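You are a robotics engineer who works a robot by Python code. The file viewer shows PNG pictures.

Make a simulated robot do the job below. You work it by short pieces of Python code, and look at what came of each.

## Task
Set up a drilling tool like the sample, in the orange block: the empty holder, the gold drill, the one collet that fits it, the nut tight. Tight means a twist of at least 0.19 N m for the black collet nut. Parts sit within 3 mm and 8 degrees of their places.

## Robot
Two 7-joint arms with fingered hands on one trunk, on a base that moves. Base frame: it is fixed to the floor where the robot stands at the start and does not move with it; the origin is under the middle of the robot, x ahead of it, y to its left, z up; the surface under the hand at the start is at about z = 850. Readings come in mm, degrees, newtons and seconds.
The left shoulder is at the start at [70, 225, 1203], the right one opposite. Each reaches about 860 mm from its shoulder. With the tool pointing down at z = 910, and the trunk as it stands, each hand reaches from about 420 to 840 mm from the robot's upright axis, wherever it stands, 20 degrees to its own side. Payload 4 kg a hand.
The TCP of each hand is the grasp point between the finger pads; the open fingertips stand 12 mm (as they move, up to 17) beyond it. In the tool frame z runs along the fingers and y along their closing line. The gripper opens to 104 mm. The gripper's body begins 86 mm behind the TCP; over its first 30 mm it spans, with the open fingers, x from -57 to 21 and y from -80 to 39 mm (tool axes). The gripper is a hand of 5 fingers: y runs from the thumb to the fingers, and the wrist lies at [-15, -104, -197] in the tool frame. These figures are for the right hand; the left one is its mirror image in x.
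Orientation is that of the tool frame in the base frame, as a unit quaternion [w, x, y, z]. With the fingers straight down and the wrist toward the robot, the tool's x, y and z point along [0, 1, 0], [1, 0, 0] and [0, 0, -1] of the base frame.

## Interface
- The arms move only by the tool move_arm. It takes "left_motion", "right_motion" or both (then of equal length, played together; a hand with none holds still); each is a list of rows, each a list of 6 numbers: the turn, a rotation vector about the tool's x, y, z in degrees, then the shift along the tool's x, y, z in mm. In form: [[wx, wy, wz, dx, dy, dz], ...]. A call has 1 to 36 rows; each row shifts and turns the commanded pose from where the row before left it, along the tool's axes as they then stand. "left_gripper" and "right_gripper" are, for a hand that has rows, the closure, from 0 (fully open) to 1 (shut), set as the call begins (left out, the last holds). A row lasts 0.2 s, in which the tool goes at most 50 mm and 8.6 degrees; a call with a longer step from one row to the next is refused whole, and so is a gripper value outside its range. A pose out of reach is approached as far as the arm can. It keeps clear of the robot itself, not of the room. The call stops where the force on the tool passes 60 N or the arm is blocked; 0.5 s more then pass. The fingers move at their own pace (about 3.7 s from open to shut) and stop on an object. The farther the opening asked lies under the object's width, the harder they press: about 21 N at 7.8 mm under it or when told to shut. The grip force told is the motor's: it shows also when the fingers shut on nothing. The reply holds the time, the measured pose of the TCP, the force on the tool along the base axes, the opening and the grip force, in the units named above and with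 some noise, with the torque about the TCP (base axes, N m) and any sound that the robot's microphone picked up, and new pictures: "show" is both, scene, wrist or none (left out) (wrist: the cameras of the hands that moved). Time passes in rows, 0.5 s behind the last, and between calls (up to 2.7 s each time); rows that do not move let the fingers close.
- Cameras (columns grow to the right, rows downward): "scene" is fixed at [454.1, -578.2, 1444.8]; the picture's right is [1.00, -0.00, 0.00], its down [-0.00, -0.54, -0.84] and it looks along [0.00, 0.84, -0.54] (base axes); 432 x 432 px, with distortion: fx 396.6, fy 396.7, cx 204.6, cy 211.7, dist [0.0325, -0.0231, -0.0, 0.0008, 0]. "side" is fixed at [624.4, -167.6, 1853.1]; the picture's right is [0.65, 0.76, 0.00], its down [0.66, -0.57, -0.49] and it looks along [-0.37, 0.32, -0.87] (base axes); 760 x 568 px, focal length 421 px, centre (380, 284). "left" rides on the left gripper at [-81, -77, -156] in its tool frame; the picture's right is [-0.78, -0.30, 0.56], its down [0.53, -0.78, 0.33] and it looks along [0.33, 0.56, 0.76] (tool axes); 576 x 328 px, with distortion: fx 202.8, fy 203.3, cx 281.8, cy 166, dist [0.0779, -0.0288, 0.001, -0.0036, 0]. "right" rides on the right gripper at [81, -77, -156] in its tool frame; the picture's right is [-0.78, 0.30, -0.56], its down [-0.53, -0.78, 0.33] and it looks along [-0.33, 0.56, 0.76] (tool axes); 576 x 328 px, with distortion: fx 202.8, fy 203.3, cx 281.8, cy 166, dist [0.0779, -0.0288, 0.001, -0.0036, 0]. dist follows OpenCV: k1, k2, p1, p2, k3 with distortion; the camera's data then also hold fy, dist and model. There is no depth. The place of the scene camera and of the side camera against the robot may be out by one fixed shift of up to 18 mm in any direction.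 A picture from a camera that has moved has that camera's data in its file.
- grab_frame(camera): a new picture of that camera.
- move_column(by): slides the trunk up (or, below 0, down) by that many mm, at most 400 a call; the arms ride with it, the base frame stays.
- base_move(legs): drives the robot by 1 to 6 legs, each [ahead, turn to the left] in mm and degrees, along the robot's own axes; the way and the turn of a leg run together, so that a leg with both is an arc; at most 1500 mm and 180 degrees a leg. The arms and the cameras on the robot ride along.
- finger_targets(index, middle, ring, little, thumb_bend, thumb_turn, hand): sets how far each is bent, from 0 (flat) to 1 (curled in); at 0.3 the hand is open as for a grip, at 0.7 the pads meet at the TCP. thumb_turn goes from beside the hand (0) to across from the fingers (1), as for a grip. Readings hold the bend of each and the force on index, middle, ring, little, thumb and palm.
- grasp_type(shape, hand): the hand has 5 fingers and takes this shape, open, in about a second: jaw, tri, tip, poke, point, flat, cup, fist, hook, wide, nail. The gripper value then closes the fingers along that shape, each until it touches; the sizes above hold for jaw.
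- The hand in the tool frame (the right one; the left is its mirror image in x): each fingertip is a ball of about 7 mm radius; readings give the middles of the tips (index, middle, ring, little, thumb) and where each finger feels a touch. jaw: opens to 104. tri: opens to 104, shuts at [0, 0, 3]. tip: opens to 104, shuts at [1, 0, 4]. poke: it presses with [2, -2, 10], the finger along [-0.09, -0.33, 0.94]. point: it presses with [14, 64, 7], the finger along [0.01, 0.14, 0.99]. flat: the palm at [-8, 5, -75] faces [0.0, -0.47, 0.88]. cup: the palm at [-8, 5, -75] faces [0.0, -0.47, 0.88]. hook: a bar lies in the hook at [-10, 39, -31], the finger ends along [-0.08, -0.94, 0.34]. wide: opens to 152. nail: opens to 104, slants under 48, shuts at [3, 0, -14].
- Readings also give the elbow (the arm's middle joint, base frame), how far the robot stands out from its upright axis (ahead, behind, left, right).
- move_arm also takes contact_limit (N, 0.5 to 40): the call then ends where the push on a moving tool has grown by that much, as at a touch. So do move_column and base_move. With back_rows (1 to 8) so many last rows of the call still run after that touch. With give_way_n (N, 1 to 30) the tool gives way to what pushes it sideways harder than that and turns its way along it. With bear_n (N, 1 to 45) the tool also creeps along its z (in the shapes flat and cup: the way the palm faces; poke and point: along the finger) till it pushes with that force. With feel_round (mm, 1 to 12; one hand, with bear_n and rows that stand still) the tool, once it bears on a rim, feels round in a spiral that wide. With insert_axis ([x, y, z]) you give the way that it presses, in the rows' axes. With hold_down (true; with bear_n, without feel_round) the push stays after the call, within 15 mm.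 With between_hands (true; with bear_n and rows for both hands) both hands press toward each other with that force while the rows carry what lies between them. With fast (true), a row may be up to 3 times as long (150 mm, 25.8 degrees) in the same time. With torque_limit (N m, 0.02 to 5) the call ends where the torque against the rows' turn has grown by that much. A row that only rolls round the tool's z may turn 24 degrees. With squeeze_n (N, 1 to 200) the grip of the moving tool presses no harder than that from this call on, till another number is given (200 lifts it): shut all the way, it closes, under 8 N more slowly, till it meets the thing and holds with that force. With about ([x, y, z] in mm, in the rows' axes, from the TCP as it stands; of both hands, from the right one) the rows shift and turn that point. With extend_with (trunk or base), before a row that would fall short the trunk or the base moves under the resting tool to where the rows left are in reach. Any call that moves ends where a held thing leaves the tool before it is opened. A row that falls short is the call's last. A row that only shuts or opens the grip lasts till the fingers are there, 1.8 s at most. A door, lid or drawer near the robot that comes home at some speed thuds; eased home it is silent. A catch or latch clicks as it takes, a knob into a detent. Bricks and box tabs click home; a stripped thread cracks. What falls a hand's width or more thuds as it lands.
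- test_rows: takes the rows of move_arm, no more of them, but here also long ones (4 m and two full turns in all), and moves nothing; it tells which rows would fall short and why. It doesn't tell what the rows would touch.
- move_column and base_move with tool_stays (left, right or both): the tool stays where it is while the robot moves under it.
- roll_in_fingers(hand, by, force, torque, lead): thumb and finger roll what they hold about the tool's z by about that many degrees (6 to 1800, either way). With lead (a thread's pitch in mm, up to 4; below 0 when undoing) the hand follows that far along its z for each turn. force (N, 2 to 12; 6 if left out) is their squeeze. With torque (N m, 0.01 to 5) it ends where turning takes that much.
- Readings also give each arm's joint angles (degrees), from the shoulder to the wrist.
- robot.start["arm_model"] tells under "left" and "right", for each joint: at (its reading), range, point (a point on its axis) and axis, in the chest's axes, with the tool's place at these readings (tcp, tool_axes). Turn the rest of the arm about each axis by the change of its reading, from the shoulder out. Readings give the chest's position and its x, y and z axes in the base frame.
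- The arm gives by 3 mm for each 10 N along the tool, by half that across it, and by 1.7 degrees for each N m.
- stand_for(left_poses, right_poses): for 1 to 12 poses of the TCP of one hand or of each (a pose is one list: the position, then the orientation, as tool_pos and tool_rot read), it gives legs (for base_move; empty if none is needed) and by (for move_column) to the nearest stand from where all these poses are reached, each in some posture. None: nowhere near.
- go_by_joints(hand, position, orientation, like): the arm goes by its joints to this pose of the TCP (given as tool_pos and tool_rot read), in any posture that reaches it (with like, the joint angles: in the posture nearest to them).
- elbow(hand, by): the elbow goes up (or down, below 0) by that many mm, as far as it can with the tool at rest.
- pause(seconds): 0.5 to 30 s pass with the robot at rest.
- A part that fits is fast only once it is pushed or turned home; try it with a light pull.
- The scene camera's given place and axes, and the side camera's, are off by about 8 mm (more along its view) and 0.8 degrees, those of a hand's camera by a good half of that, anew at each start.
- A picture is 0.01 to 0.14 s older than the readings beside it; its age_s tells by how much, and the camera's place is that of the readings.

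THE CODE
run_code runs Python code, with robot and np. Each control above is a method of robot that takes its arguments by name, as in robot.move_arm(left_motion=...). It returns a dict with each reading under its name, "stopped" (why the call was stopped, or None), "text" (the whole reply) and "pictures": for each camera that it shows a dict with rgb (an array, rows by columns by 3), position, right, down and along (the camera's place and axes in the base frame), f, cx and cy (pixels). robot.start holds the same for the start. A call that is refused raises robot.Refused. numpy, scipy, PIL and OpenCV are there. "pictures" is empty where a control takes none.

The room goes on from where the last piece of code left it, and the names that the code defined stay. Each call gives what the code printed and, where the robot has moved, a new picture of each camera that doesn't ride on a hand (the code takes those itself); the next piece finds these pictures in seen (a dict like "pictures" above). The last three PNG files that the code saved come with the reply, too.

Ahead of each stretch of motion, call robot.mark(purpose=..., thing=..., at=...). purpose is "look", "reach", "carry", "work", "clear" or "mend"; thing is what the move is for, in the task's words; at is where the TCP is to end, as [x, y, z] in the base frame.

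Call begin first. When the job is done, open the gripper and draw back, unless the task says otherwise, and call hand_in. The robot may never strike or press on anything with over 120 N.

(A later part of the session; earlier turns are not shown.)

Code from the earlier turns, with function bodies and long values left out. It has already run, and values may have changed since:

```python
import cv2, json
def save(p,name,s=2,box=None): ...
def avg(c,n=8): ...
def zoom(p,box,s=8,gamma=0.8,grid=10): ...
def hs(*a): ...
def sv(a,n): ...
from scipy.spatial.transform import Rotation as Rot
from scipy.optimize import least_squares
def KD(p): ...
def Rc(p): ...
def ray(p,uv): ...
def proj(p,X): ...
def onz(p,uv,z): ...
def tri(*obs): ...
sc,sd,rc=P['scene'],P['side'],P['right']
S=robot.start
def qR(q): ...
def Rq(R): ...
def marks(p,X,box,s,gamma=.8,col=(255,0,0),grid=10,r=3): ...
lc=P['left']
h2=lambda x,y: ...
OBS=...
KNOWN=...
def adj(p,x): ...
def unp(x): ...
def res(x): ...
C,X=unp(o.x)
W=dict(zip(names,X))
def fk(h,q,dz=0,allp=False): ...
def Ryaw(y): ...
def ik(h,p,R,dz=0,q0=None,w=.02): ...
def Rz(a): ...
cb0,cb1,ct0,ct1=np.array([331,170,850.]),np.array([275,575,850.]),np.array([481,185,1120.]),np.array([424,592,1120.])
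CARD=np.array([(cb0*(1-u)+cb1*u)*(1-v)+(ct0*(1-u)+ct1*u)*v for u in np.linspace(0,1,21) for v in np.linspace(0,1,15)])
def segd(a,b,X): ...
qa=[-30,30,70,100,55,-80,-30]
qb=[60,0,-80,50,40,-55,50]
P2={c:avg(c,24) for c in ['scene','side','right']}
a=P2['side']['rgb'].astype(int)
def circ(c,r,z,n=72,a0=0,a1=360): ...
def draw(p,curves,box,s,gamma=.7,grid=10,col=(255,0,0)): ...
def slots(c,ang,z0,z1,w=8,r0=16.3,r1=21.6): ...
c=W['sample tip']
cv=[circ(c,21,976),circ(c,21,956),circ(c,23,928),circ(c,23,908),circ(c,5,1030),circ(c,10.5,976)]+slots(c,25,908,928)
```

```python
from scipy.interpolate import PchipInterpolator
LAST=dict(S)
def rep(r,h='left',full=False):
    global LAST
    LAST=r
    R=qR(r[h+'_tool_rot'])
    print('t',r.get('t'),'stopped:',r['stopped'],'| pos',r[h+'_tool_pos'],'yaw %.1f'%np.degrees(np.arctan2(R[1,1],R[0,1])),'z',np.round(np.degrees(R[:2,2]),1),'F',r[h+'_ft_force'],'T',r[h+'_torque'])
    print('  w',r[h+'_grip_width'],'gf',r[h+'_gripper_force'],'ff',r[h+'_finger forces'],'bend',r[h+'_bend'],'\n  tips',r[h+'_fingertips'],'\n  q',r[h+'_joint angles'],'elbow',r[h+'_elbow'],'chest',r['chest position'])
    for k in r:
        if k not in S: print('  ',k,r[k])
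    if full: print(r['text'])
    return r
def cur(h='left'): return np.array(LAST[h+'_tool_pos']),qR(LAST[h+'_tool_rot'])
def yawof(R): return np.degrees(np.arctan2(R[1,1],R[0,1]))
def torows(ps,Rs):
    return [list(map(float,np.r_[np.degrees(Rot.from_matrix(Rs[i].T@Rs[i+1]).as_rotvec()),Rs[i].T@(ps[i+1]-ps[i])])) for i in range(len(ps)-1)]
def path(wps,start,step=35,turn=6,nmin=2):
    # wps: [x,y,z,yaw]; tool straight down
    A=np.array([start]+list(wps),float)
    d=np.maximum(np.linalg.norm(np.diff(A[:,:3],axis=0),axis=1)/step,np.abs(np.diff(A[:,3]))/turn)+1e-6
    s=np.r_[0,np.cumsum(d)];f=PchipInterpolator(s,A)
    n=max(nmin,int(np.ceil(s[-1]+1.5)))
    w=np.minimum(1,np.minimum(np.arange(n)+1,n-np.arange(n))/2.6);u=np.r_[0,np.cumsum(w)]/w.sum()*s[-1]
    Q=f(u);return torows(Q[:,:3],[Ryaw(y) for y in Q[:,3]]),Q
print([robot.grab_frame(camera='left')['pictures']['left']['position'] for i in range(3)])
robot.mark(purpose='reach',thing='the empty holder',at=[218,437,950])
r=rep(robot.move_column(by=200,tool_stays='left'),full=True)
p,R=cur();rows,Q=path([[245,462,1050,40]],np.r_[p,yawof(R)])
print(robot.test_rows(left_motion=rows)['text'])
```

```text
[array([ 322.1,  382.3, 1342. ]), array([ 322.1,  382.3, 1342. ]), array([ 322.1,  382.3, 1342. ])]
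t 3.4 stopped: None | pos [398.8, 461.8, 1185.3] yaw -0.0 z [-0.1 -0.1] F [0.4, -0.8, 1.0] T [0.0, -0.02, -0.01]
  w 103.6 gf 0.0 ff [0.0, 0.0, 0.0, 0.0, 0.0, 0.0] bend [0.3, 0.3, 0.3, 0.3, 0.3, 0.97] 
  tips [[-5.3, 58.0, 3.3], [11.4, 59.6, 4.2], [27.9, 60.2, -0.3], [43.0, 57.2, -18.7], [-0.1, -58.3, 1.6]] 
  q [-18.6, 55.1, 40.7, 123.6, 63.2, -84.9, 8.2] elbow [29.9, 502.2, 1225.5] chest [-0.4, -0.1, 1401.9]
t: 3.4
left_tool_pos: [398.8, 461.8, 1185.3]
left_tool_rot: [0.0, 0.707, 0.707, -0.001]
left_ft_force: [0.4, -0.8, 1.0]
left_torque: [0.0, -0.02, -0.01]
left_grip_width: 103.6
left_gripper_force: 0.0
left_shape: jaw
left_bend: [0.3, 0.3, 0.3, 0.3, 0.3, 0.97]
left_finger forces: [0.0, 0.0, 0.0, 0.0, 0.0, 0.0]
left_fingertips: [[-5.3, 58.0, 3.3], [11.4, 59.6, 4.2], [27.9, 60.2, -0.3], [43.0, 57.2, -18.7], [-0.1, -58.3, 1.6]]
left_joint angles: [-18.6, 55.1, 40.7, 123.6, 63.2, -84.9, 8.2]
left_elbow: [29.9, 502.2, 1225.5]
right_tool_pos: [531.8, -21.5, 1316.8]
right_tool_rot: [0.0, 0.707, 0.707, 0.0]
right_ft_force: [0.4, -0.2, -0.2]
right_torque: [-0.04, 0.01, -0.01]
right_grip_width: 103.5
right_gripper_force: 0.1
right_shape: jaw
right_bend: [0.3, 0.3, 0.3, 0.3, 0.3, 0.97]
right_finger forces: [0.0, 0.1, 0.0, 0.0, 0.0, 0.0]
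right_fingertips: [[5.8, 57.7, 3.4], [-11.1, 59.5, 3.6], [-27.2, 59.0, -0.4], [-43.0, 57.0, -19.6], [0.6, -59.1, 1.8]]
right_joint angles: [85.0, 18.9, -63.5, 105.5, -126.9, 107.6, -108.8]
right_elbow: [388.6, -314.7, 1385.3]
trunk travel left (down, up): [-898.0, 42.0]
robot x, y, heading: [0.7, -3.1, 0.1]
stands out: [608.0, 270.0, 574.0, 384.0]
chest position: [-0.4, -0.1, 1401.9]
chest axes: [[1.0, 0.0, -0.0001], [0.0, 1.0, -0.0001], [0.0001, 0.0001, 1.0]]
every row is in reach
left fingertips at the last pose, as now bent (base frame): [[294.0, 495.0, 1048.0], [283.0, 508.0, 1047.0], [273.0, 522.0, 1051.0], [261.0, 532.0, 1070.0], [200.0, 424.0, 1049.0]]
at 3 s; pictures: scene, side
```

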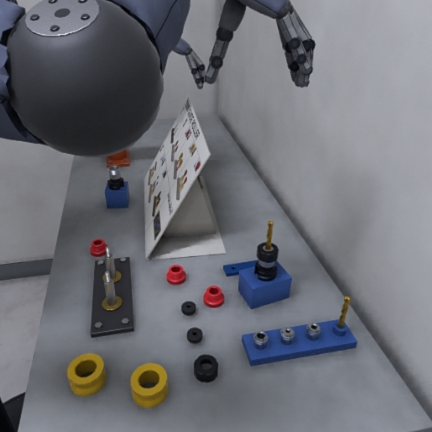

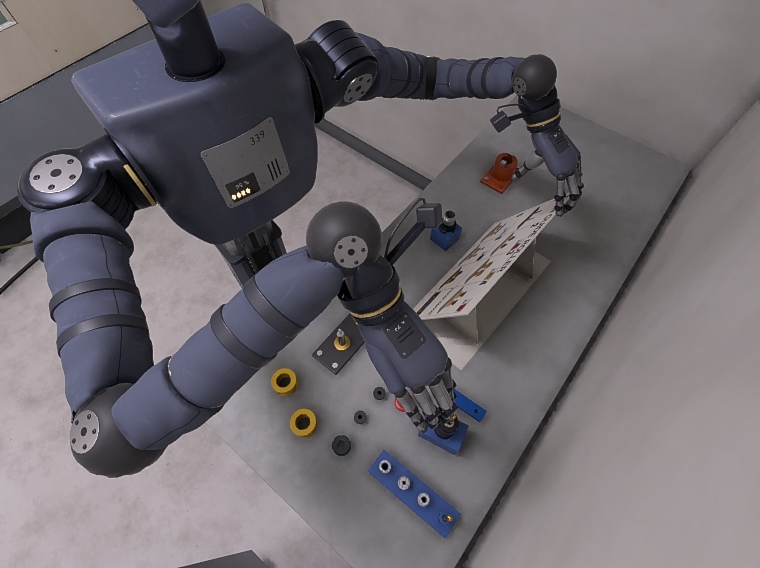

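```python
r=rep(robot.grasp_type(shape='tri',hand='left'))
p,R=cur();rows,Q=path([[290,455,1130,25],[228,443,1025,43]],np.r_[p,yawof(R)])
r=rep(robot.move_arm(left_motion=rows,left_gripper=0.45))
CMD=Q[-1].copy()
V={}
def snap(n,k=8):
    p=avg('left',k);p['st']={a:b for a,b in LAST.items() if a!='pictures'};V[n]=p;return p
p=snap('h1');print({k:v for k,v in p.items() if k not in('rgb','st')})
sv(zoom(p,(0,0,576,328),2,.7,50),'a.png')
```

```text
t 4.3 stopped: None | pos [399.2, 461.9, 1185.6] yaw 0.0 z [0. 0.] F [-0.2, -0.1, -0.6] T [-0.03, 0.03, 0.03]
  w 102.0 gf 0.0 ff [0.0, 0.0, 0.0, 0.0, 0.0, 0.0] bend [0.31, 0.3, 0.93, 0.93, 0.3, 0.97] 
  tips [[-8.5, 57.6, 3.0], [8.5, 59.5, 4.1], [25.0, -6.5, -51.9], [37.4, -9.1, -56.7], [-0.1, -58.3, 1.6]] 
  q [-18.6, 55.1, 40.8, 123.6, 63.3, -84.9, 8.3] elbow [23.4, 504.8, 1227.3] chest [-0.3, -0.0, 1401.9]
t 6.4 stopped: None | pos [276.7, 453.7, 1119.4] yaw 27.8 z [ 0.  -0.2] F [0.2, -1.6, 1.0] T [0.0, 0.0, -0.01]
  w 55.9 gf 0.0 ff [0.1, 0.1, 0.0, 0.1, 0.0, 0.0] bend [0.48, 0.48, 0.95, 0.96, 0.49, 1.0] 
  tips [[-9.7, 35.2, 4.0], [8.7, 35.6, 4.1], [25.6, -7.6, -54.7], [37.6, -7.0, -62.0], [-0.4, -36.8, 3.2]] 
  q [-36.7, 27.1, 50.6, 143.8, 39.4, -87.3, 21.5] elbow [-91.4, 390.5, 1167.9] chest [0.5, -0.3, 1403.7]
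   left hand out of reach, approached as far as the arm can row 7 (row 7: joint 4 at its end (1 is at the shoulder); short by 30.0 mm and 5.0 degrees)
   left joints allow a turn about the tool's z of [230.0, 0.0]
{'position': array([ 248.5,  345.9, 1273.7]), 'right': array([ 0.1 , -0.83, -0.55]), 'down': array([-0.94,  0.11, -0.33]), 'along': array([ 0.33,  0.55, -0.77]), 'f': 202.8, 'cx': 281.8, 'cy': 166.0, 'fy': 203.3, 'dist': array([ 0.08, -0.03,  0.  , -0.  ,  0.  ]), 'model': 'radial', 'age_s': 0.117}
at 6 s; pictures: scene, side, a.png
```

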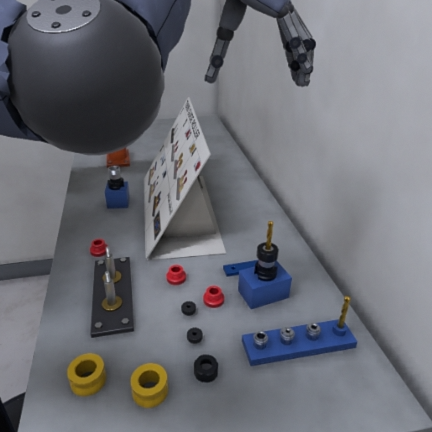

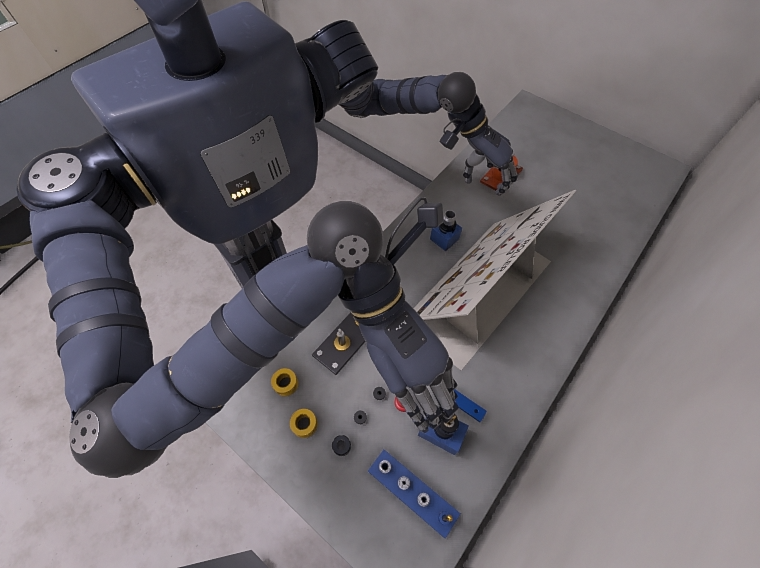

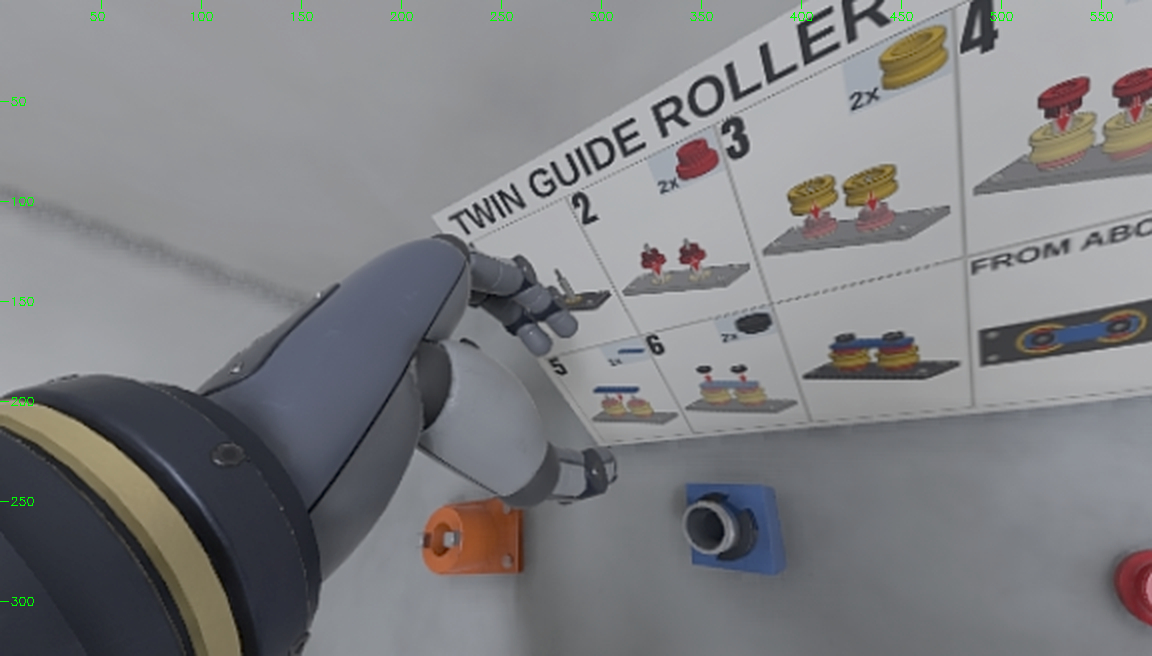

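```python
p=V['h1']
print(onz(p,(355.5,263),962),onz(p,(219,269.5),917))
sv(hs(zoom(p,(335,235,400,295),10,.6),zoom(p,(205,240,268,295),10,.7)),'a.png')
def go(wps,grip=None,step=35,turn=6,test=False,start=None,nmin=2,tail=0,**kw):
    global CMD
    p,R=cur()
    rows,Q=path(wps,np.r_[p,yawof(R)] if start is None else start,step,turn,nmin)
    rows+= [[0]*6]*tail
    t=robot.test_rows(left_motion=rows)['text']
    if test or not t.startswith('every row'): print(len(rows),'rows:',t);return
    r=rep(robot.move_arm(left_motion=rows,**({} if grip is None else {'left_gripper':grip}),**kw));CMD=Q[-1].copy();return r
go([[262,452,1075,32],[224,441,1010,40],[218,437,980,41],[218,437,950,41]],test=True)
go([[262,452,1075,32],[218,437,950,41],[218,437,1020,41],[200,520,1035,30],[163,745,1035,-3],[163,745,955,-3]],test=True)
```

```text
[228.9  431.27 962.  ] [171.95 744.73 917.  ]
7 rows: every row is in reach
left fingertips at the last pose, as now bent (base frame): [[252.0, 453.0, 944.0], [240.0, 467.0, 944.0], [198.0, 451.0, 1003.0], [190.0, 459.0, 1010.0], [192.0, 412.0, 945.0]]
20 rows: every row is in reach
left fingertips at the last pose, as now bent (base frame): [[198.0, 734.0, 948.0], [199.0, 752.0, 948.0], [158.0, 770.0, 1007.0], [157.0, 782.0, 1014.0], [127.0, 746.0, 949.0]]
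at 6 s; pictures: scene, side, a.png
```

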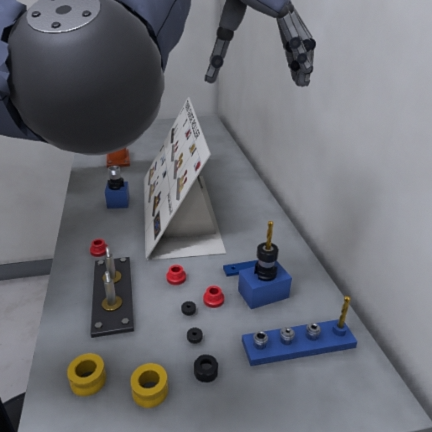

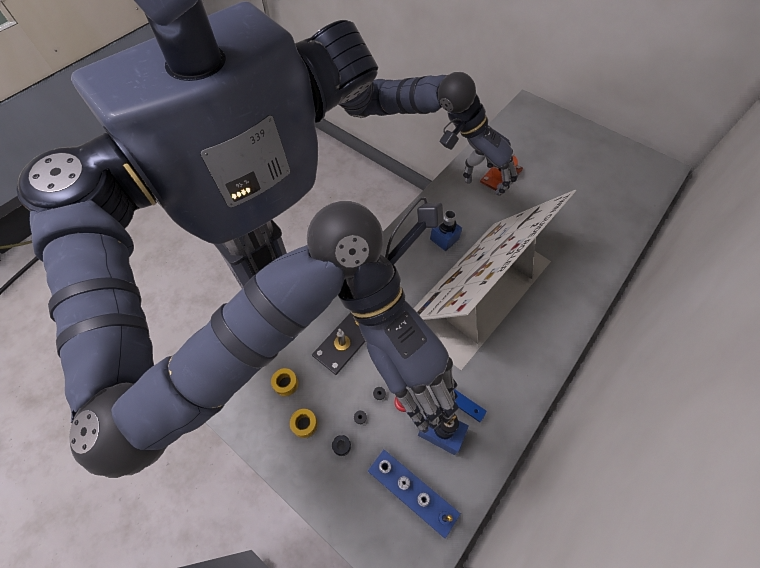

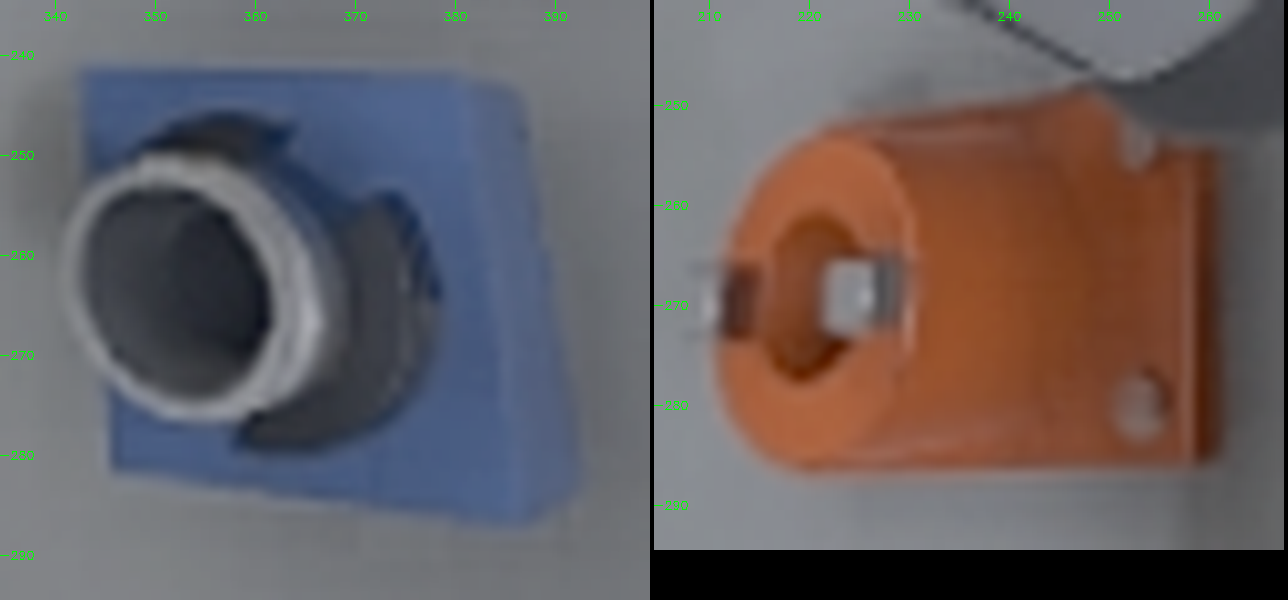

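```python
go([[264,452,1075,32],[225,438,992,40]])
p=snap('h2')
def tipsw(p):
    st=p['st'];return np.array(st['left_fingertips'])@qR(st['left_tool_rot']).T+st['left_tool_pos']
sv(marks(p,tipsw(p),(0,0,576,328),2,.7,grid=50),'a.png')
sv(marks(p,tipsw(p),(245,140,385,280),8,.6),'b.png')
```

```text
t 8.0 stopped: None | pos [227.0, 438.0, 987.6] yaw 40.5 z [-0.  -0.1] F [-0.8, 0.2, -0.1] T [0.0, -0.01, -0.03]
  w 56.5 gf 0.2 ff [0.0, 0.0, 0.1, 0.0, 0.0, 0.0] bend [0.48, 0.48, 0.95, 0.96, 0.49, 1.0] 
  tips [[-9.7, 35.2, 4.0], [8.7, 35.6, 4.1], [25.6, -7.6, -54.7], [37.6, -7.0, -62.0], [-0.4, -36.8, 3.2]] 
  q [-50.3, 12.7, 32.5, 136.4, 13.0, -61.2, 33.2] elbow [-166.5, 308.3, 1182.8] chest [-0.7, 0.4, 1401.8]
   left joints allow a turn about the tool's z of [260.0, -80.0]
at 8 s; pictures: scene, side, a.png, b.png
```

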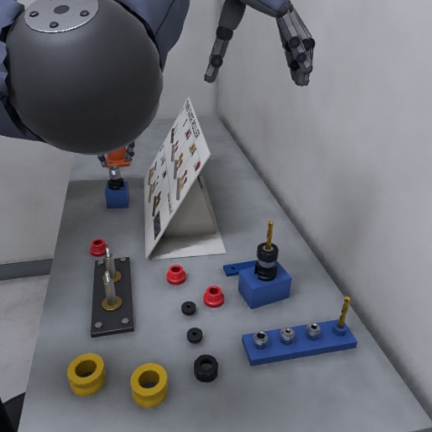

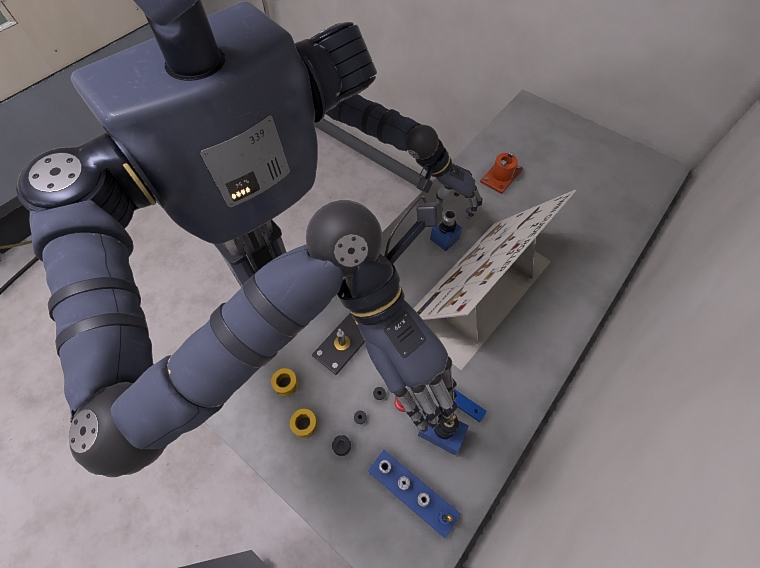

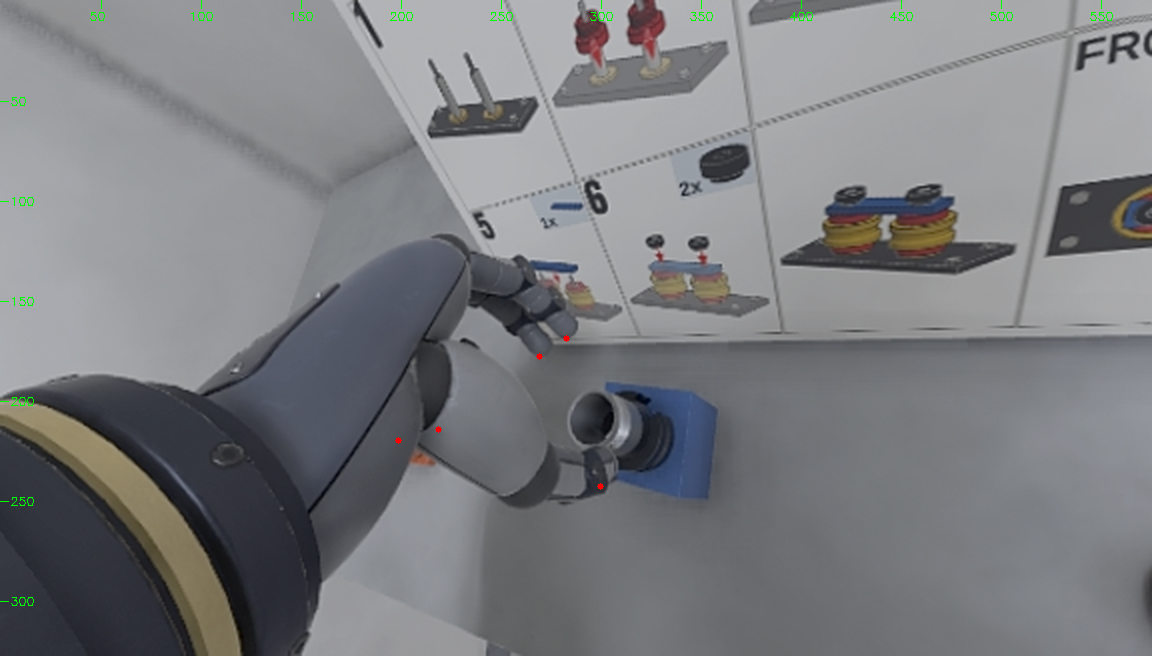

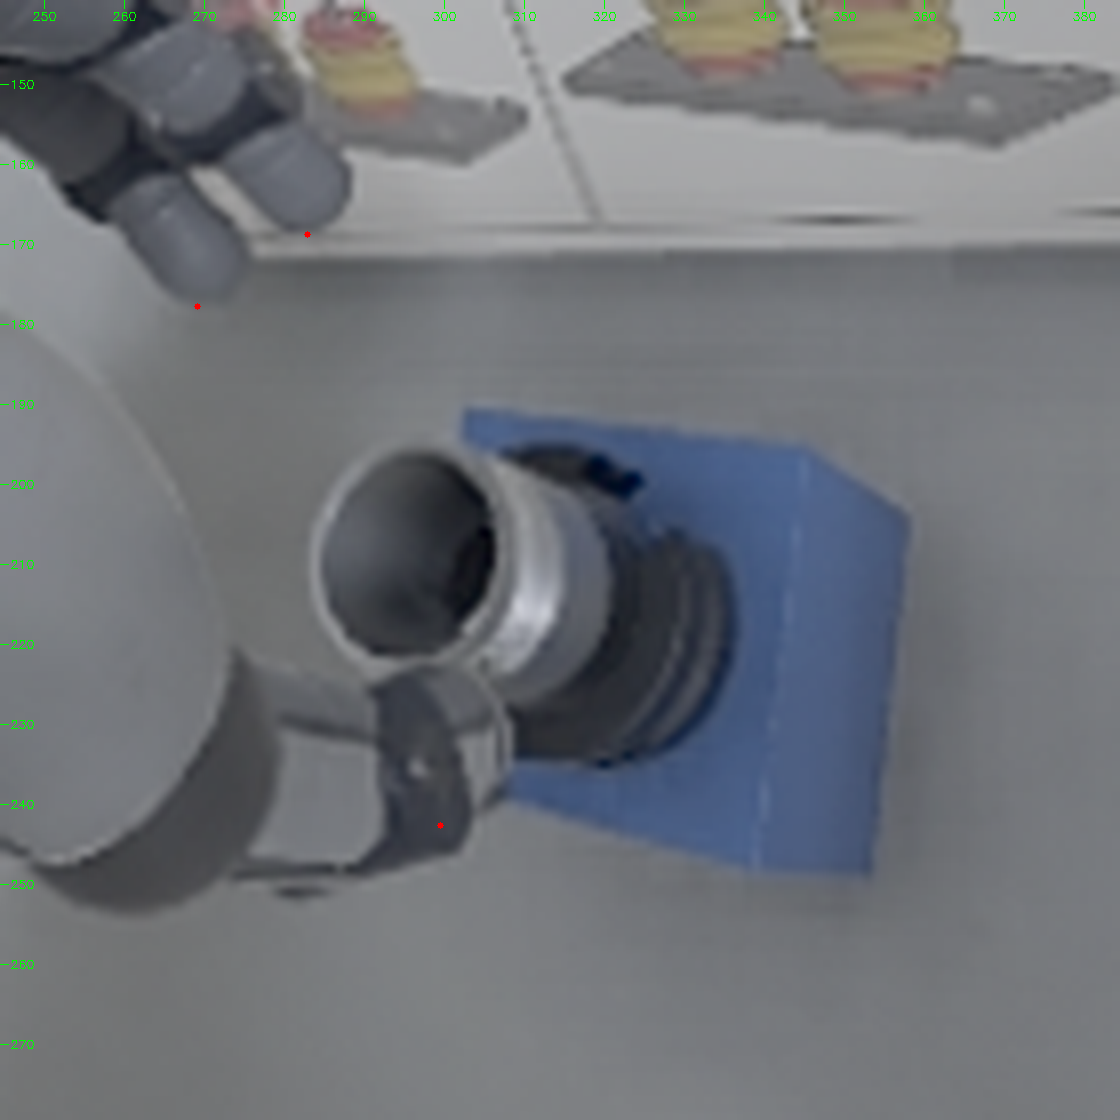

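```python
lc['st']={a:b for a,b in S.items() if a!='pictures'};V['l0']=lc
def lcal(p,m=None):
    m=MNT if m is None else m
    q=dict(p);R=Rc(p);U,_,Vt=np.linalg.svd(R);R=U@Vt
    q['position']=p['position']+R@m[:3];R2=R@Rot.from_rotvec(np.radians(m[3:6])).as_matrix()
    q['right'],q['down'],q['along']=R2.T;return q
MNT=np.array([0,7.,0,0,0,0])
def rect(p,o,ex,ey,w,h,s=1.):
    g=np.stack(np.meshgrid(np.arange(w),np.arange(h)),-1).reshape(-1,2)/s
    uv=proj(p,o+g[:,:1]*ex+g[:,1:]*ey).reshape(h,w,2).astype(np.float32)
    return cv2.remap(p['rgb'],uv[...,0],uv[...,1],cv2.INTER_CUBIC),uv
ex=(W['d4']-W['d2']);ex/=np.linalg.norm(ex);ey=W['d6']-W['d2'];ey-=ex*(ey@ex);ey/=np.linalg.norm(ey);o0=W['d2']-110*ex-50*ey
RR={n:rect(lcal(V[n]),o0,ex,ey,420,310) for n in ['l0','h1','h2']}
sv(hs(*[RR[n][0] for n in RR]),'a.png')
g={n:cv2.GaussianBlur(cv2.cvtColor(RR[n][0],cv2.COLOR_RGB2GRAY),(0,0),1.) for n in RR}
fs=cv2.goodFeaturesToTrack(g['h1'],70,.03,22)[:,0].astype(int)
O2={}
def samp(uv,x,y): return np.array([cv2.getRectSubPix(np.ascontiguousarray(uv[...,k]),(1,1),(float(x),float(y)))[0,0] for k in (0,1)])
for i,(x,y) in enumerate(fs):
    if x<28 or y<28 or x>390 or y>280: continue
    T=g['h1'][y-12:y+13,x-12:x+13];ob={'h1':RR['h1'][1][y,x]}
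    if not(15<ob['h1'][0]<560 and 15<ob['h1'][1]<313): continue
    for n in ['l0','h2']:
        m=cv2.matchTemplate(g[n][y-26:y+27,x-26:x+27],T,cv2.TM_CCOEFF_NORMED);_,mx,_,(a,b)=cv2.minMaxLoc(m)
        if mx>.93 and 0<a<28 and 0<b<28:
            da=(m[b,a-1]-m[b,a+1])/2/(m[b,a-1]-2*mx+m[b,a+1]);db=(m[b-1,a]-m[b+1,a])/2/(m[b-1,a]-2*mx+m[b+1,a])
            ob[n]=samp(RR[n][1],x+a+da-14,y+b+db-14)
    if len(ob)>1: O2['f%d'%i]=ob
print(len(O2),sum('h2' in o for o in O2.values()))
for n in OBS:
    if 'lc' in OBS[n]: OBS[n]['l0']=OBS[n].pop('lc')
OBS['holder top'].update(h1=(352,263.7),h2=(295.5,208.7))
OBS['hb top1'].update(h1=(386,287),h2=(339,248.5));OBS['hb top3'].update(h1=(342.3,241.2),h2=(302.5,190.2));OBS['hb bot1'].update(h1=(392.7,284),h2=(353.3,249.3))
OBS['hb top2']={'sd':(446.8,238.8),'h1':(380.3,241.6),'h2':(345.3,195.2)};OBS['hb bot2']={'sd':(445,250.5),'h2':(358.4,204)}
OBS['key near']['h1']=(223.8,269.3);OBS['bolt1']['h1']=(253,280);OBS['block top']['h1']=(220.3,269.2)
OBS['d6'].update(h1=h2(655,345),h2=h2(595,197));OBS['d2']['h1']=h2(585,209);OBS['d3']['h1']=h2(736,139)
def BA(OB,TIPS,KN,views,verbose=True):
    names=list(OB);fx={'sc':sc,'sd':sd,'rc':rc};nv=len(views)
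    C0={**{k:C[k] for k in fx},**{v:lcal(V[v]) for v in views}}
    X0=np.array([tri(*[(C0[c],uv) for c,uv in OB[n].items()])[0] for n in names])
    by={c:([i for i,n in enumerate(names) if c in OB[n]],np.array([OB[n][c] for n in names if c in OB[n]])) for c in C0}
    p0=V['l0'];Rt=qR(p0['st']['left_tool_rot']);pt=dict(p0)
    pt['position']=np.mean([qR(V[v]['st']['left_tool_rot']).T@(V[v]['position']-V[v]['st']['left_tool_pos']) for v in views],0)
    pt['right'],pt['down'],pt['along']=np.mean([qR(V[v]['st']['left_tool_rot']).T@Rc(V[v]) for v in views],0).T
    def unp(x):
        sh=np.r_[x[18:21],0,0,0];Cs={c:adj(fx[c],x[6*i:6*i+6]+(sh if i<2 else 0)) for i,c in enumerate(fx)}
        for i,v in enumerate(views): Cs[v]=adj(lcal(V[v],x[21:27]),x[27+6*i:33+6*i])
        return Cs,x[27+6*nv:].reshape(-1,3)
    sig=np.r_[[5,5,8,.5,.5,.5]*2,[3,3,3,.3,.3,.3],9,9,9,[4,4,5,.4,.4,.4],[.4,.4,.4,.08,.08,.08]*nv]
    def res(x):
        Cs,X=unp(x);r=[((proj(Cs[c],X[ix])-uv)/.5).ravel() for c,(ix,uv) in by.items() if len(ix)]
        r+=[proj(Cs[c],Xi)-uv for Xi,c,uv in KN]
        q=lcal(pt,x[21:27]);r+=[(proj(q,np.array(t))-uv)/s for t,uv,s in TIPS]
        return np.concatenate(r+[x[:len(sig)]/sig])
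    o=least_squares(res,np.r_[np.zeros(21),MNT,np.zeros(6*nv),X0.ravel()],loss='soft_l1',max_nfev=40)
    Cs,X=unp(o.x);sdv=np.sqrt(np.diag(np.linalg.inv(o.jac.T@o.jac)))
    print('cost',o.cost,len(o.fun),'mnt',o.x[21:27],sdv[21:27]);print(o.x[27:27+6*nv].reshape(-1,6))
    print([proj(lcal(pt,o.x[21:27]),np.array(t))-uv for t,uv,s in TIPS])
    return Cs,dict(zip(names,X)),o.x[21:27],pt
TIPS=[([-9.7,35.2,4.0],(282,162),.7),([8.7,35.6,4.1],(269.3,171.4),.7),([-.4,-36.8,3.2],(299.5,232),2.)]
C,W,MNT,PT=BA({**OBS,**O2},TIPS,KNOWN,['l0','h1','h2'])
for n in OBS: print(n,W[n],np.round(max(np.abs(proj(C[c],W[n])-uv).max() for c,uv in OBS[n].items()),1))
```

```text
43 26
cost 102.04402338664144 457 mnt [ 0.05  6.18 -5.67 -0.36 -0.12  0.23] [1.02 0.86 1.88 0.2  0.23 0.18]
[[ 0.01 -0.01 -0.19  0.    0.02  0.03]
 [-0.07  0.71  0.34  0.16 -0.03  0.07]
 [ 0.08 -0.37 -0.03 -0.07  0.01 -0.16]]
[array([0.53, 0.16]), array([-0.05, -0.22]), array([-0.71,  0.47])]
block top [160.54 749.07 914.68] 0.2
key near [164.11 726.8  924.7 ] 0.1
key far [157.99 770.89 925.78] 0.1
bolt1 [144.69 689.42 866.31] 0.2
bolt2 [197.95 700.54 865.06] 0.0
holder top [217.41 436.49 962.69] 0.3
hb bot1 [189.92 404.85 850.98] 0.4
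hb top1 [190.32 405.08 905.02] 0.9
hb top3 [245.04 469.55 903.04] 0.7
col big [564.5  -93.39 888.36] 0.2
col small [613.4  -83.83 890.02] 0.3
col mid [662.46 -74.13 890.09] 0.3
drill tip [713.8  -65.15 951.1 ] 0.2
sample tip [ 591.4    50.79 1032.15] 0.8
nut [ 466.63 -136.54  867.86] 0.3
gn [446.52 -66.21 863.42] 0.3
rack c1 [534.35 -71.36 864.31] 0.3
rack c2 [ 545.09 -125.14  863.43] 0.5
rack c3 [741.56 -87.58 863.76] 0.3
card base [520.46 193.05 850.3 ] 0.3
d4 [ 443.74  282.64 1078.37] 0.1
d3 [ 430.53  383.21 1076.75] 0.4
d2 [ 417.28  483.36 1076.74] 0.6
d6 [351.84 475.13 963.24] 0.2
d5 [338.87 576.5  962.81] 0.2
card bl [276.53 579.6  858.83] 0.3
card tr [ 478.62  184.82 1114.  ] 1.3
hb top2 [249.42 408.35 909.24] 1.0
hb bot2 [249.39 408.21 853.47] 0.1
at 8 s; pictures: a.png
```

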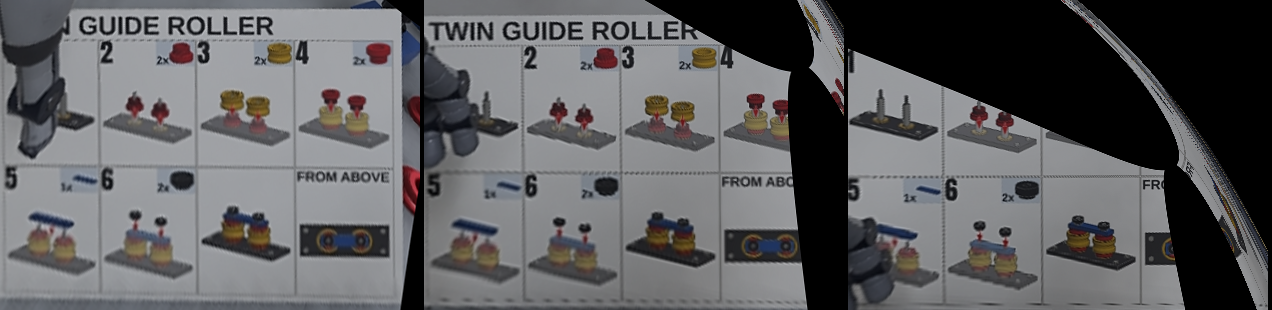

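```python
c=W['holder top'];cv=[circ(c,16,961),circ(c,13,962.5),circ(c,23,922),circ(c,23,907)]+slots(c,-36,907,922,8.5,16,21.4)
sv(np.vstack([hs(draw(C['h1'],v,(335,238,385,288),11,.45),draw(C['h2'],v,(280,188,342,238),11,.45)) for v in [[],cv]]),'a.png')
for n,uv,z in [('h1',(364.3,247.3),907),('h1',(373.5,253.3),907),('h1',(357.7,278.3),922),('h2',(324.6,199.5),907),('h2',(331.5,206.5),907)]:
    d=onz(C[n],uv,z)-c;print(n,np.hypot(*d[:2]),np.degrees(np.arctan2(d[1],d[0])))
a,b=onz(C['h1'],(258,256),862),onz(C['h1'],(258.6,285),862);print(np.degrees(np.arctan2(*(a-b)[[1,0]])))
a,b=onz(C['sd'],(480,180),862),onz(C['sd'],(501.5,191.5),862);print(np.degrees(np.arctan2(*(b-a)[[1,0]])))
a,b=onz(C['h1'],(223.8,265.5),925),onz(C['h1'],(223.5,273),925);print(np.linalg.norm(a-b))
a,b=onz(C['h1'],(221,261),915),onz(C['h1'],(219,277.6),915);print(np.linalg.norm(a-b))
```

```text
h1 22.318388943225887 -9.058756191570389
h1 22.464080398203752 -47.75040166947202
h1 21.88381311116635 168.8227825535825
h2 22.21664859109945 -8.565966751333619
h2 20.891339653419397 -42.10665412778129
12.724335594607188
11.657496276130765
14.368307556411704
32.94992221261712
at 8 s; pictures: a.png
```

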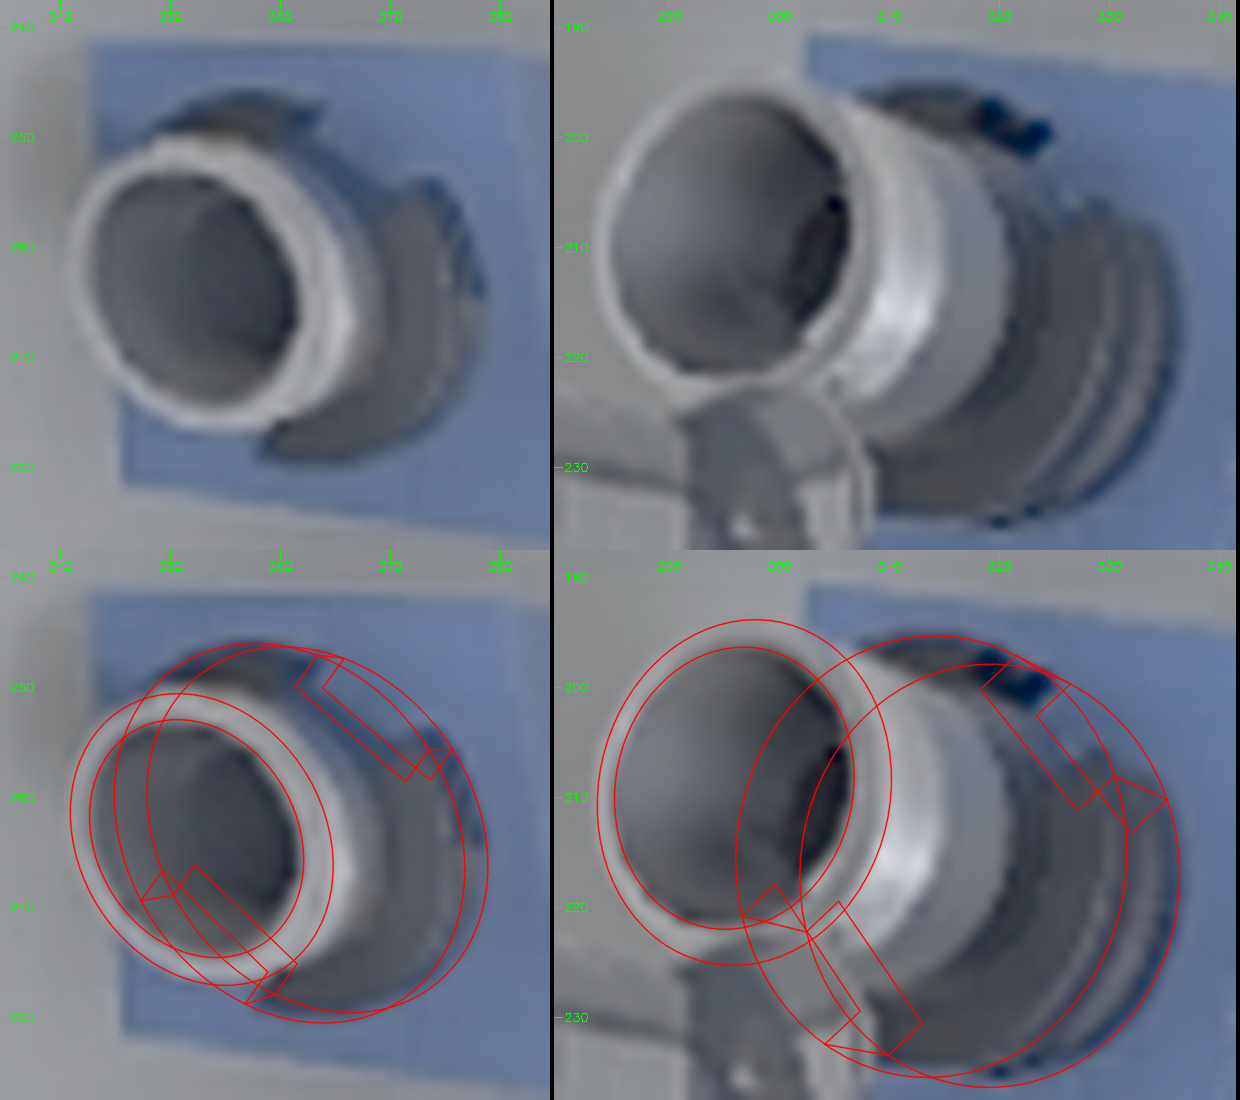

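```python
go([[218,436,972,44],[217,436,951,45]],step=14)
p=lcal(snap('h3',4))
sv(draw(p,[circ(c,16,961),circ(c,13,962.5)],(230,140,350,260),8,.6),'a.png')
```

```text
t 9.5 stopped: None | pos [215.8, 434.3, 953.5] yaw 44.7 z [-0.  -0.1] F [-0.2, -0.5, 0.3] T [0.02, -0.01, 0.04]
  w 56.5 gf 0.0 ff [0.0, 0.1, 0.2, 0.0, 0.0, 0.1] bend [0.48, 0.48, 0.95, 0.96, 0.49, 1.0] 
  tips [[-9.7, 35.2, 4.0], [8.7, 35.6, 4.1], [25.6, -7.6, -54.7], [37.6, -7.0, -62.0], [-0.4, -36.8, 3.2]] 
  q [-50.3, 10.5, 28.2, 131.7, 5.8, -56.6, 38.8] elbow [-165.1, 293.7, 1183.0] chest [0.3, -1.5, 1402.8]
   left joints allow a turn about the tool's z of [260.0, -40.0]
at 9 s; pictures: scene, side, a.png
```

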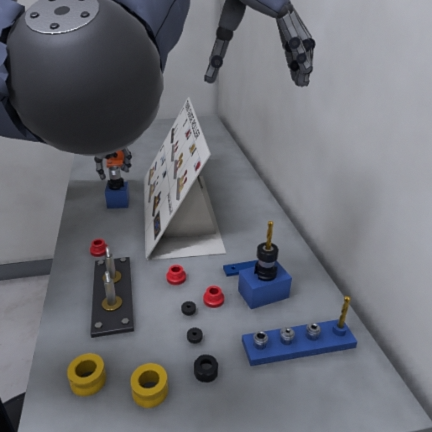

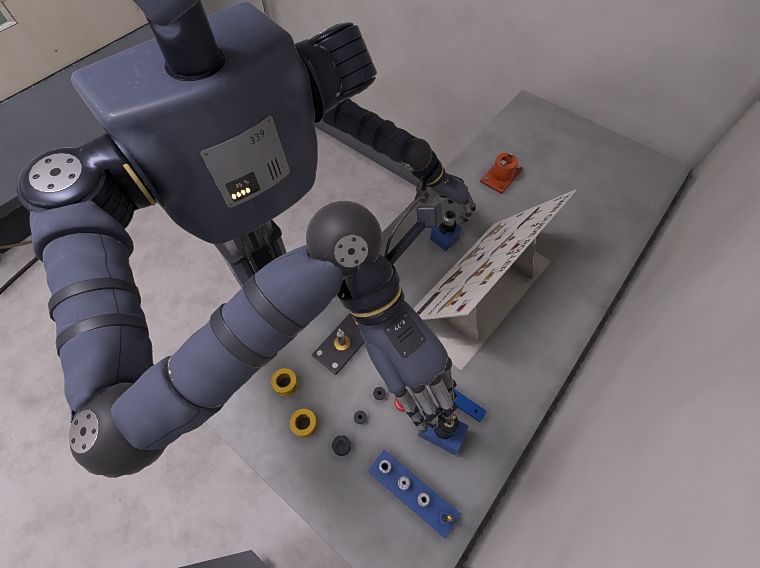

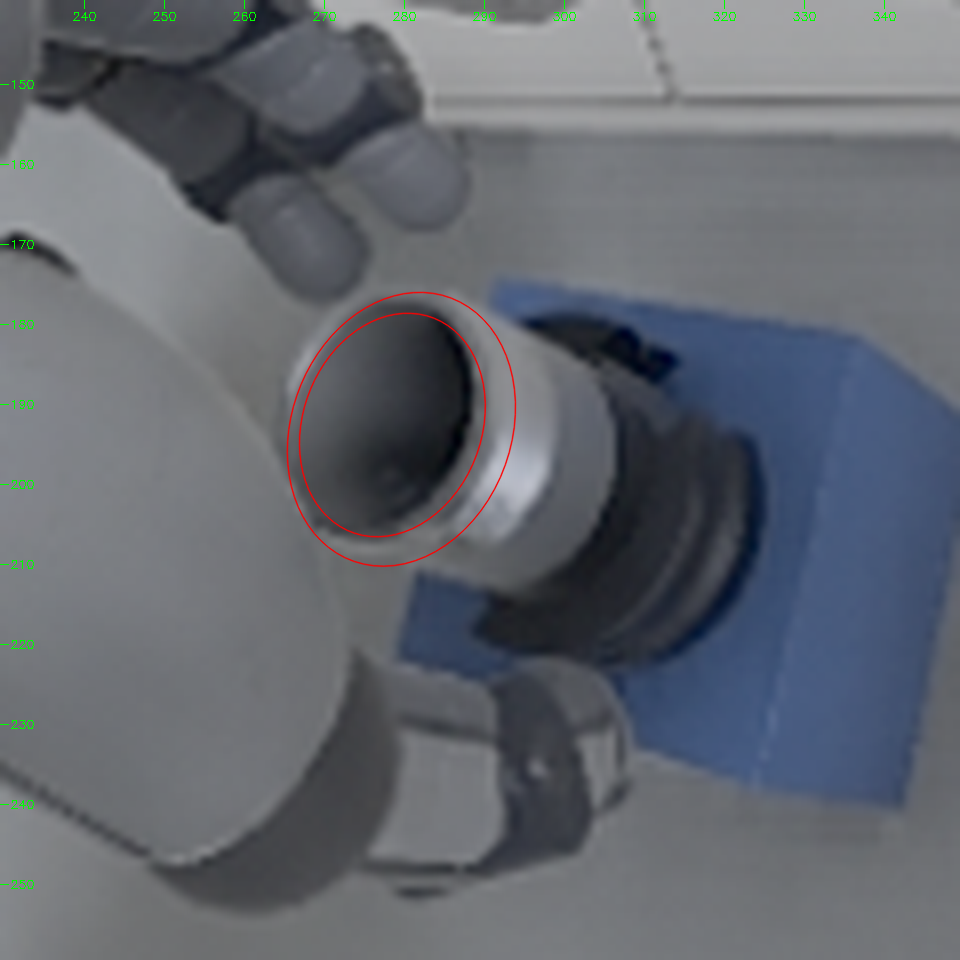

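```python
def tcp_from_cam(p):
    R=Rc(p)@Rc(PT).T;U,_,Vt=np.linalg.svd(R);R=U@Vt
    return p['position']-R@PT['position'],R
for n in V:
    a,R=tcp_from_cam(V[n]);print(n,a,round(yawof(R),2),V[n]['st']['left_tool_pos'],fk('left',V[n]['st']['left_joint angles'],0 if n=='l0' else 200)[0])
r=robot.grab_frame(camera='left');print(r['text'],r['taken']);a,R=tcp_from_cam(r['pictures']['left']);print(a,yawof(R),PT['position'])
```

```text
h1 [ 278.17  452.06 1118.2 ] 27.98 [276.7, 453.7, 1119.4] [ 278.27  453.52 1117.91]
h2 [225.95 438.11 988.25] 40.35 [227.0, 438.0, 987.6] [226.65 438.17 988.19]
l0 [ 399.19  462.77 1187.36] -0.04 [399.0, 461.4, 1186.8] [ 399.94  462.47 1185.2 ]
h3 [217.01 436.06 953.98] 44.65 [215.8, 434.3, 953.5] [217.47 436.37 952.89]
taken 
[217.01 436.06 953.98] 44.646575882606115 [ -80.33  -76.78 -154.87]
at 9 s; pictures: none, as the robot has not moved
```

```python
OFFS=[qR(V[v]['st']['left_tool_rot']).T@(V[v]['position']-V[v]['st']['left_tool_pos']) for v in V]
def cur(h='left'):
    if h!='left': return np.array(LAST[h+'_tool_pos']),qR(LAST[h+'_tool_rot'])
    return tcp_from_cam(robot.grab_frame(camera='left')['pictures']['left'])
_rep=rep
def rep(r,h='left',full=False):
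    _rep(r,h,full)
    if h=='left':
        p=robot.grab_frame(camera='left')['pictures']['left'];a,R=tcp_from_cam(p);OFFS.append(R.T@(p['position']-r['left_tool_pos']))
        print('  camTCP',a,'yaw %.2f'%yawof(R),'tilt',np.degrees(R[:2,2]))
    return r
r=rep(robot.move_arm(left_motion=[[0]*6],left_gripper=1.0))
p=lcal(snap('h4',4))
sv(draw(p,[circ(c,16,961),circ(c,13,962.5)],(230,140,350,260),8,.6),'a.png')
```

```text
t 11.6 stopped: None | pos [216.1, 436.1, 953.2] yaw 44.7 z [-0.  -0.1] F [1.5, 1.1, 0.1] T [-0.01, -0.01, 0.01]
  w 22.1 gf 20.2 ff [8.2, 9.2, 0.0, 0.0, 16.1, 0.1] bend [0.62, 0.62, 0.98, 0.99, 0.6, 1.0] 
  tips [[-8.7, 17.3, 3.3], [8.9, 18.5, 3.7], [25.2, -7.1, -59.6], [36.3, -7.2, -66.4], [0.1, -19.8, 3.5]] 
  q [-50.3, 10.4, 28.2, 131.5, 5.7, -56.5, 38.8] elbow [-166.2, 293.9, 1180.6] chest [0.5, -1.2, 1402.9]
   left_mean force [0.27, 0.42, -0.03]
   left_touch [[-7.2, 12.9, 3.8], [7.0, 14.2, 4.0], None, None, [0.4, -15.1, 3.2]]
   right_mean force [-0.01, 0.0, -0.01]
   left joints allow a turn about the tool's z of [260.0, -40.0]
  camTCP [216.32 435.44 953.81] yaw 44.59 tilt [ 0.09 -0.06]
at 12 s; pictures: scene, side, a.png
```

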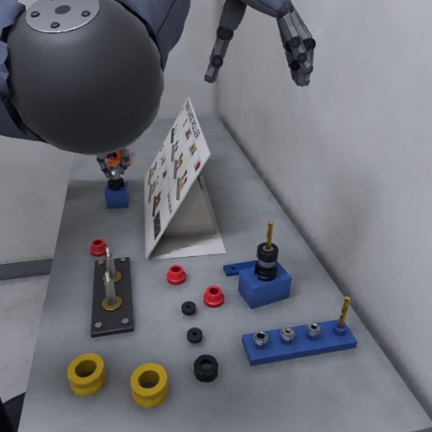

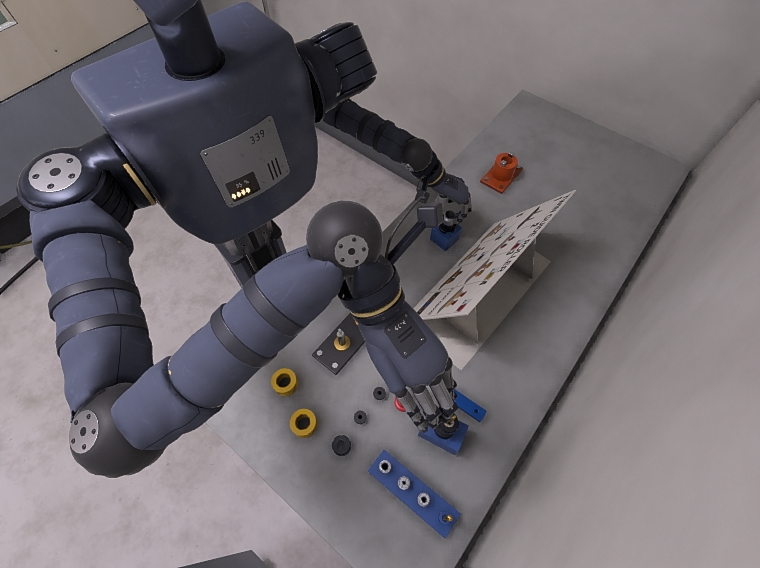

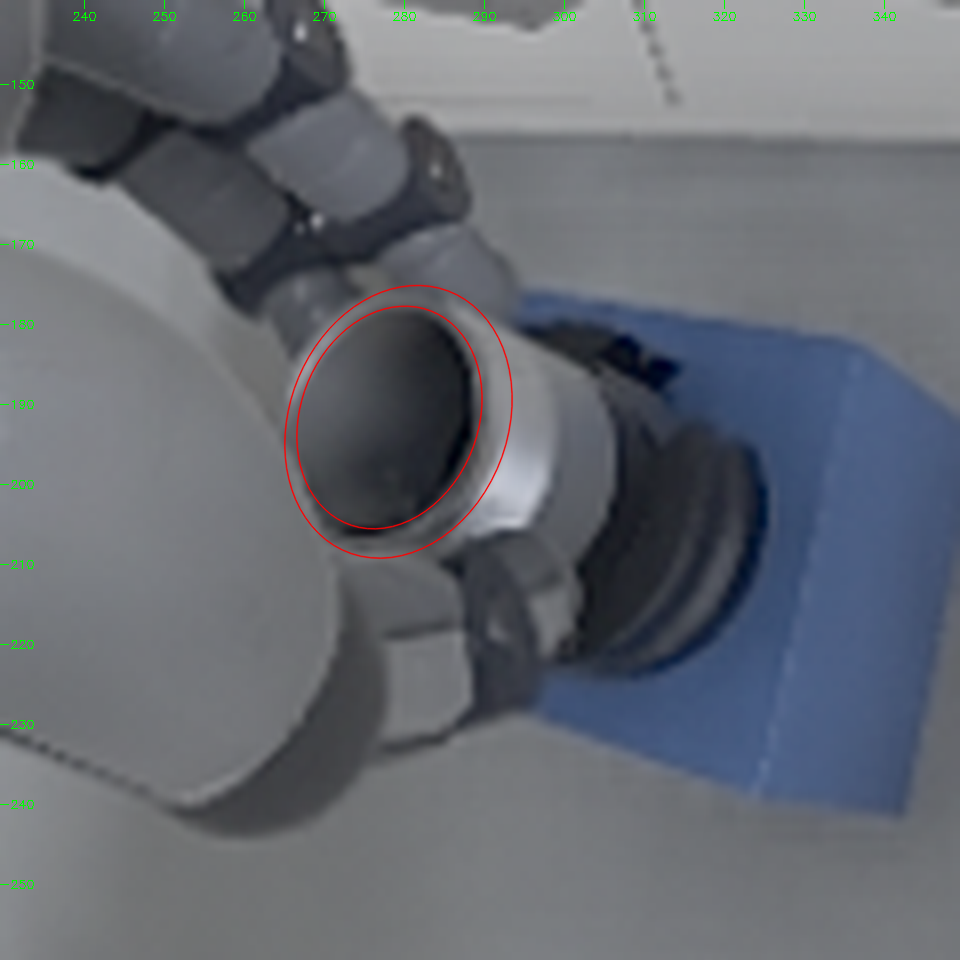

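```python
robot.mark(purpose='carry',thing='the empty holder',at=[160,749,962])
CMD=np.array([216.6,435.8,953.3,44.6])
go([[216.6,435.8,1020,44.6]],step=14,start=CMD)
p=lcal(snap('h5',6))
sv(draw(p,[],(240,160,380,270),8,.5),'a.png')
```

```text
t 13.4 stopped: None | pos [217.6, 435.8, 1020.4] yaw 44.7 z [-0.1 -0.2] F [0.5, -0.9, -4.9] T [0.01, -0.01, 0.0]
  w 21.2 gf 21.7 ff [8.9, 9.0, 0.0, 0.1, 18.1, 0.1] bend [0.62, 0.62, 1.0, 1.0, 0.6, 1.0] 
  tips [[-8.7, 17.3, 3.3], [9.7, 18.8, 3.7], [24.8, -4.7, -65.4], [36.9, -4.8, -69.3], [0.1, -19.8, 3.5]] 
  q [-52.7, 13.8, 35.0, 142.4, 13.0, -67.2, 39.2] elbow [-177.1, 314.2, 1197.9] chest [1.2, 1.1, 1404.0]
   left_touch [[-6.3, 13.0, 4.1], [6.8, 14.5, 4.0], None, None, [-0.3, -15.3, 2.8]]
   left joints allow a turn about the tool's z of [350.0, -80.0]
  camTCP [ 216.81  436.54 1021.79] yaw 44.74 tilt [ 0.04 -0.28]
at 13 s; pictures: scene, side, a.png
```

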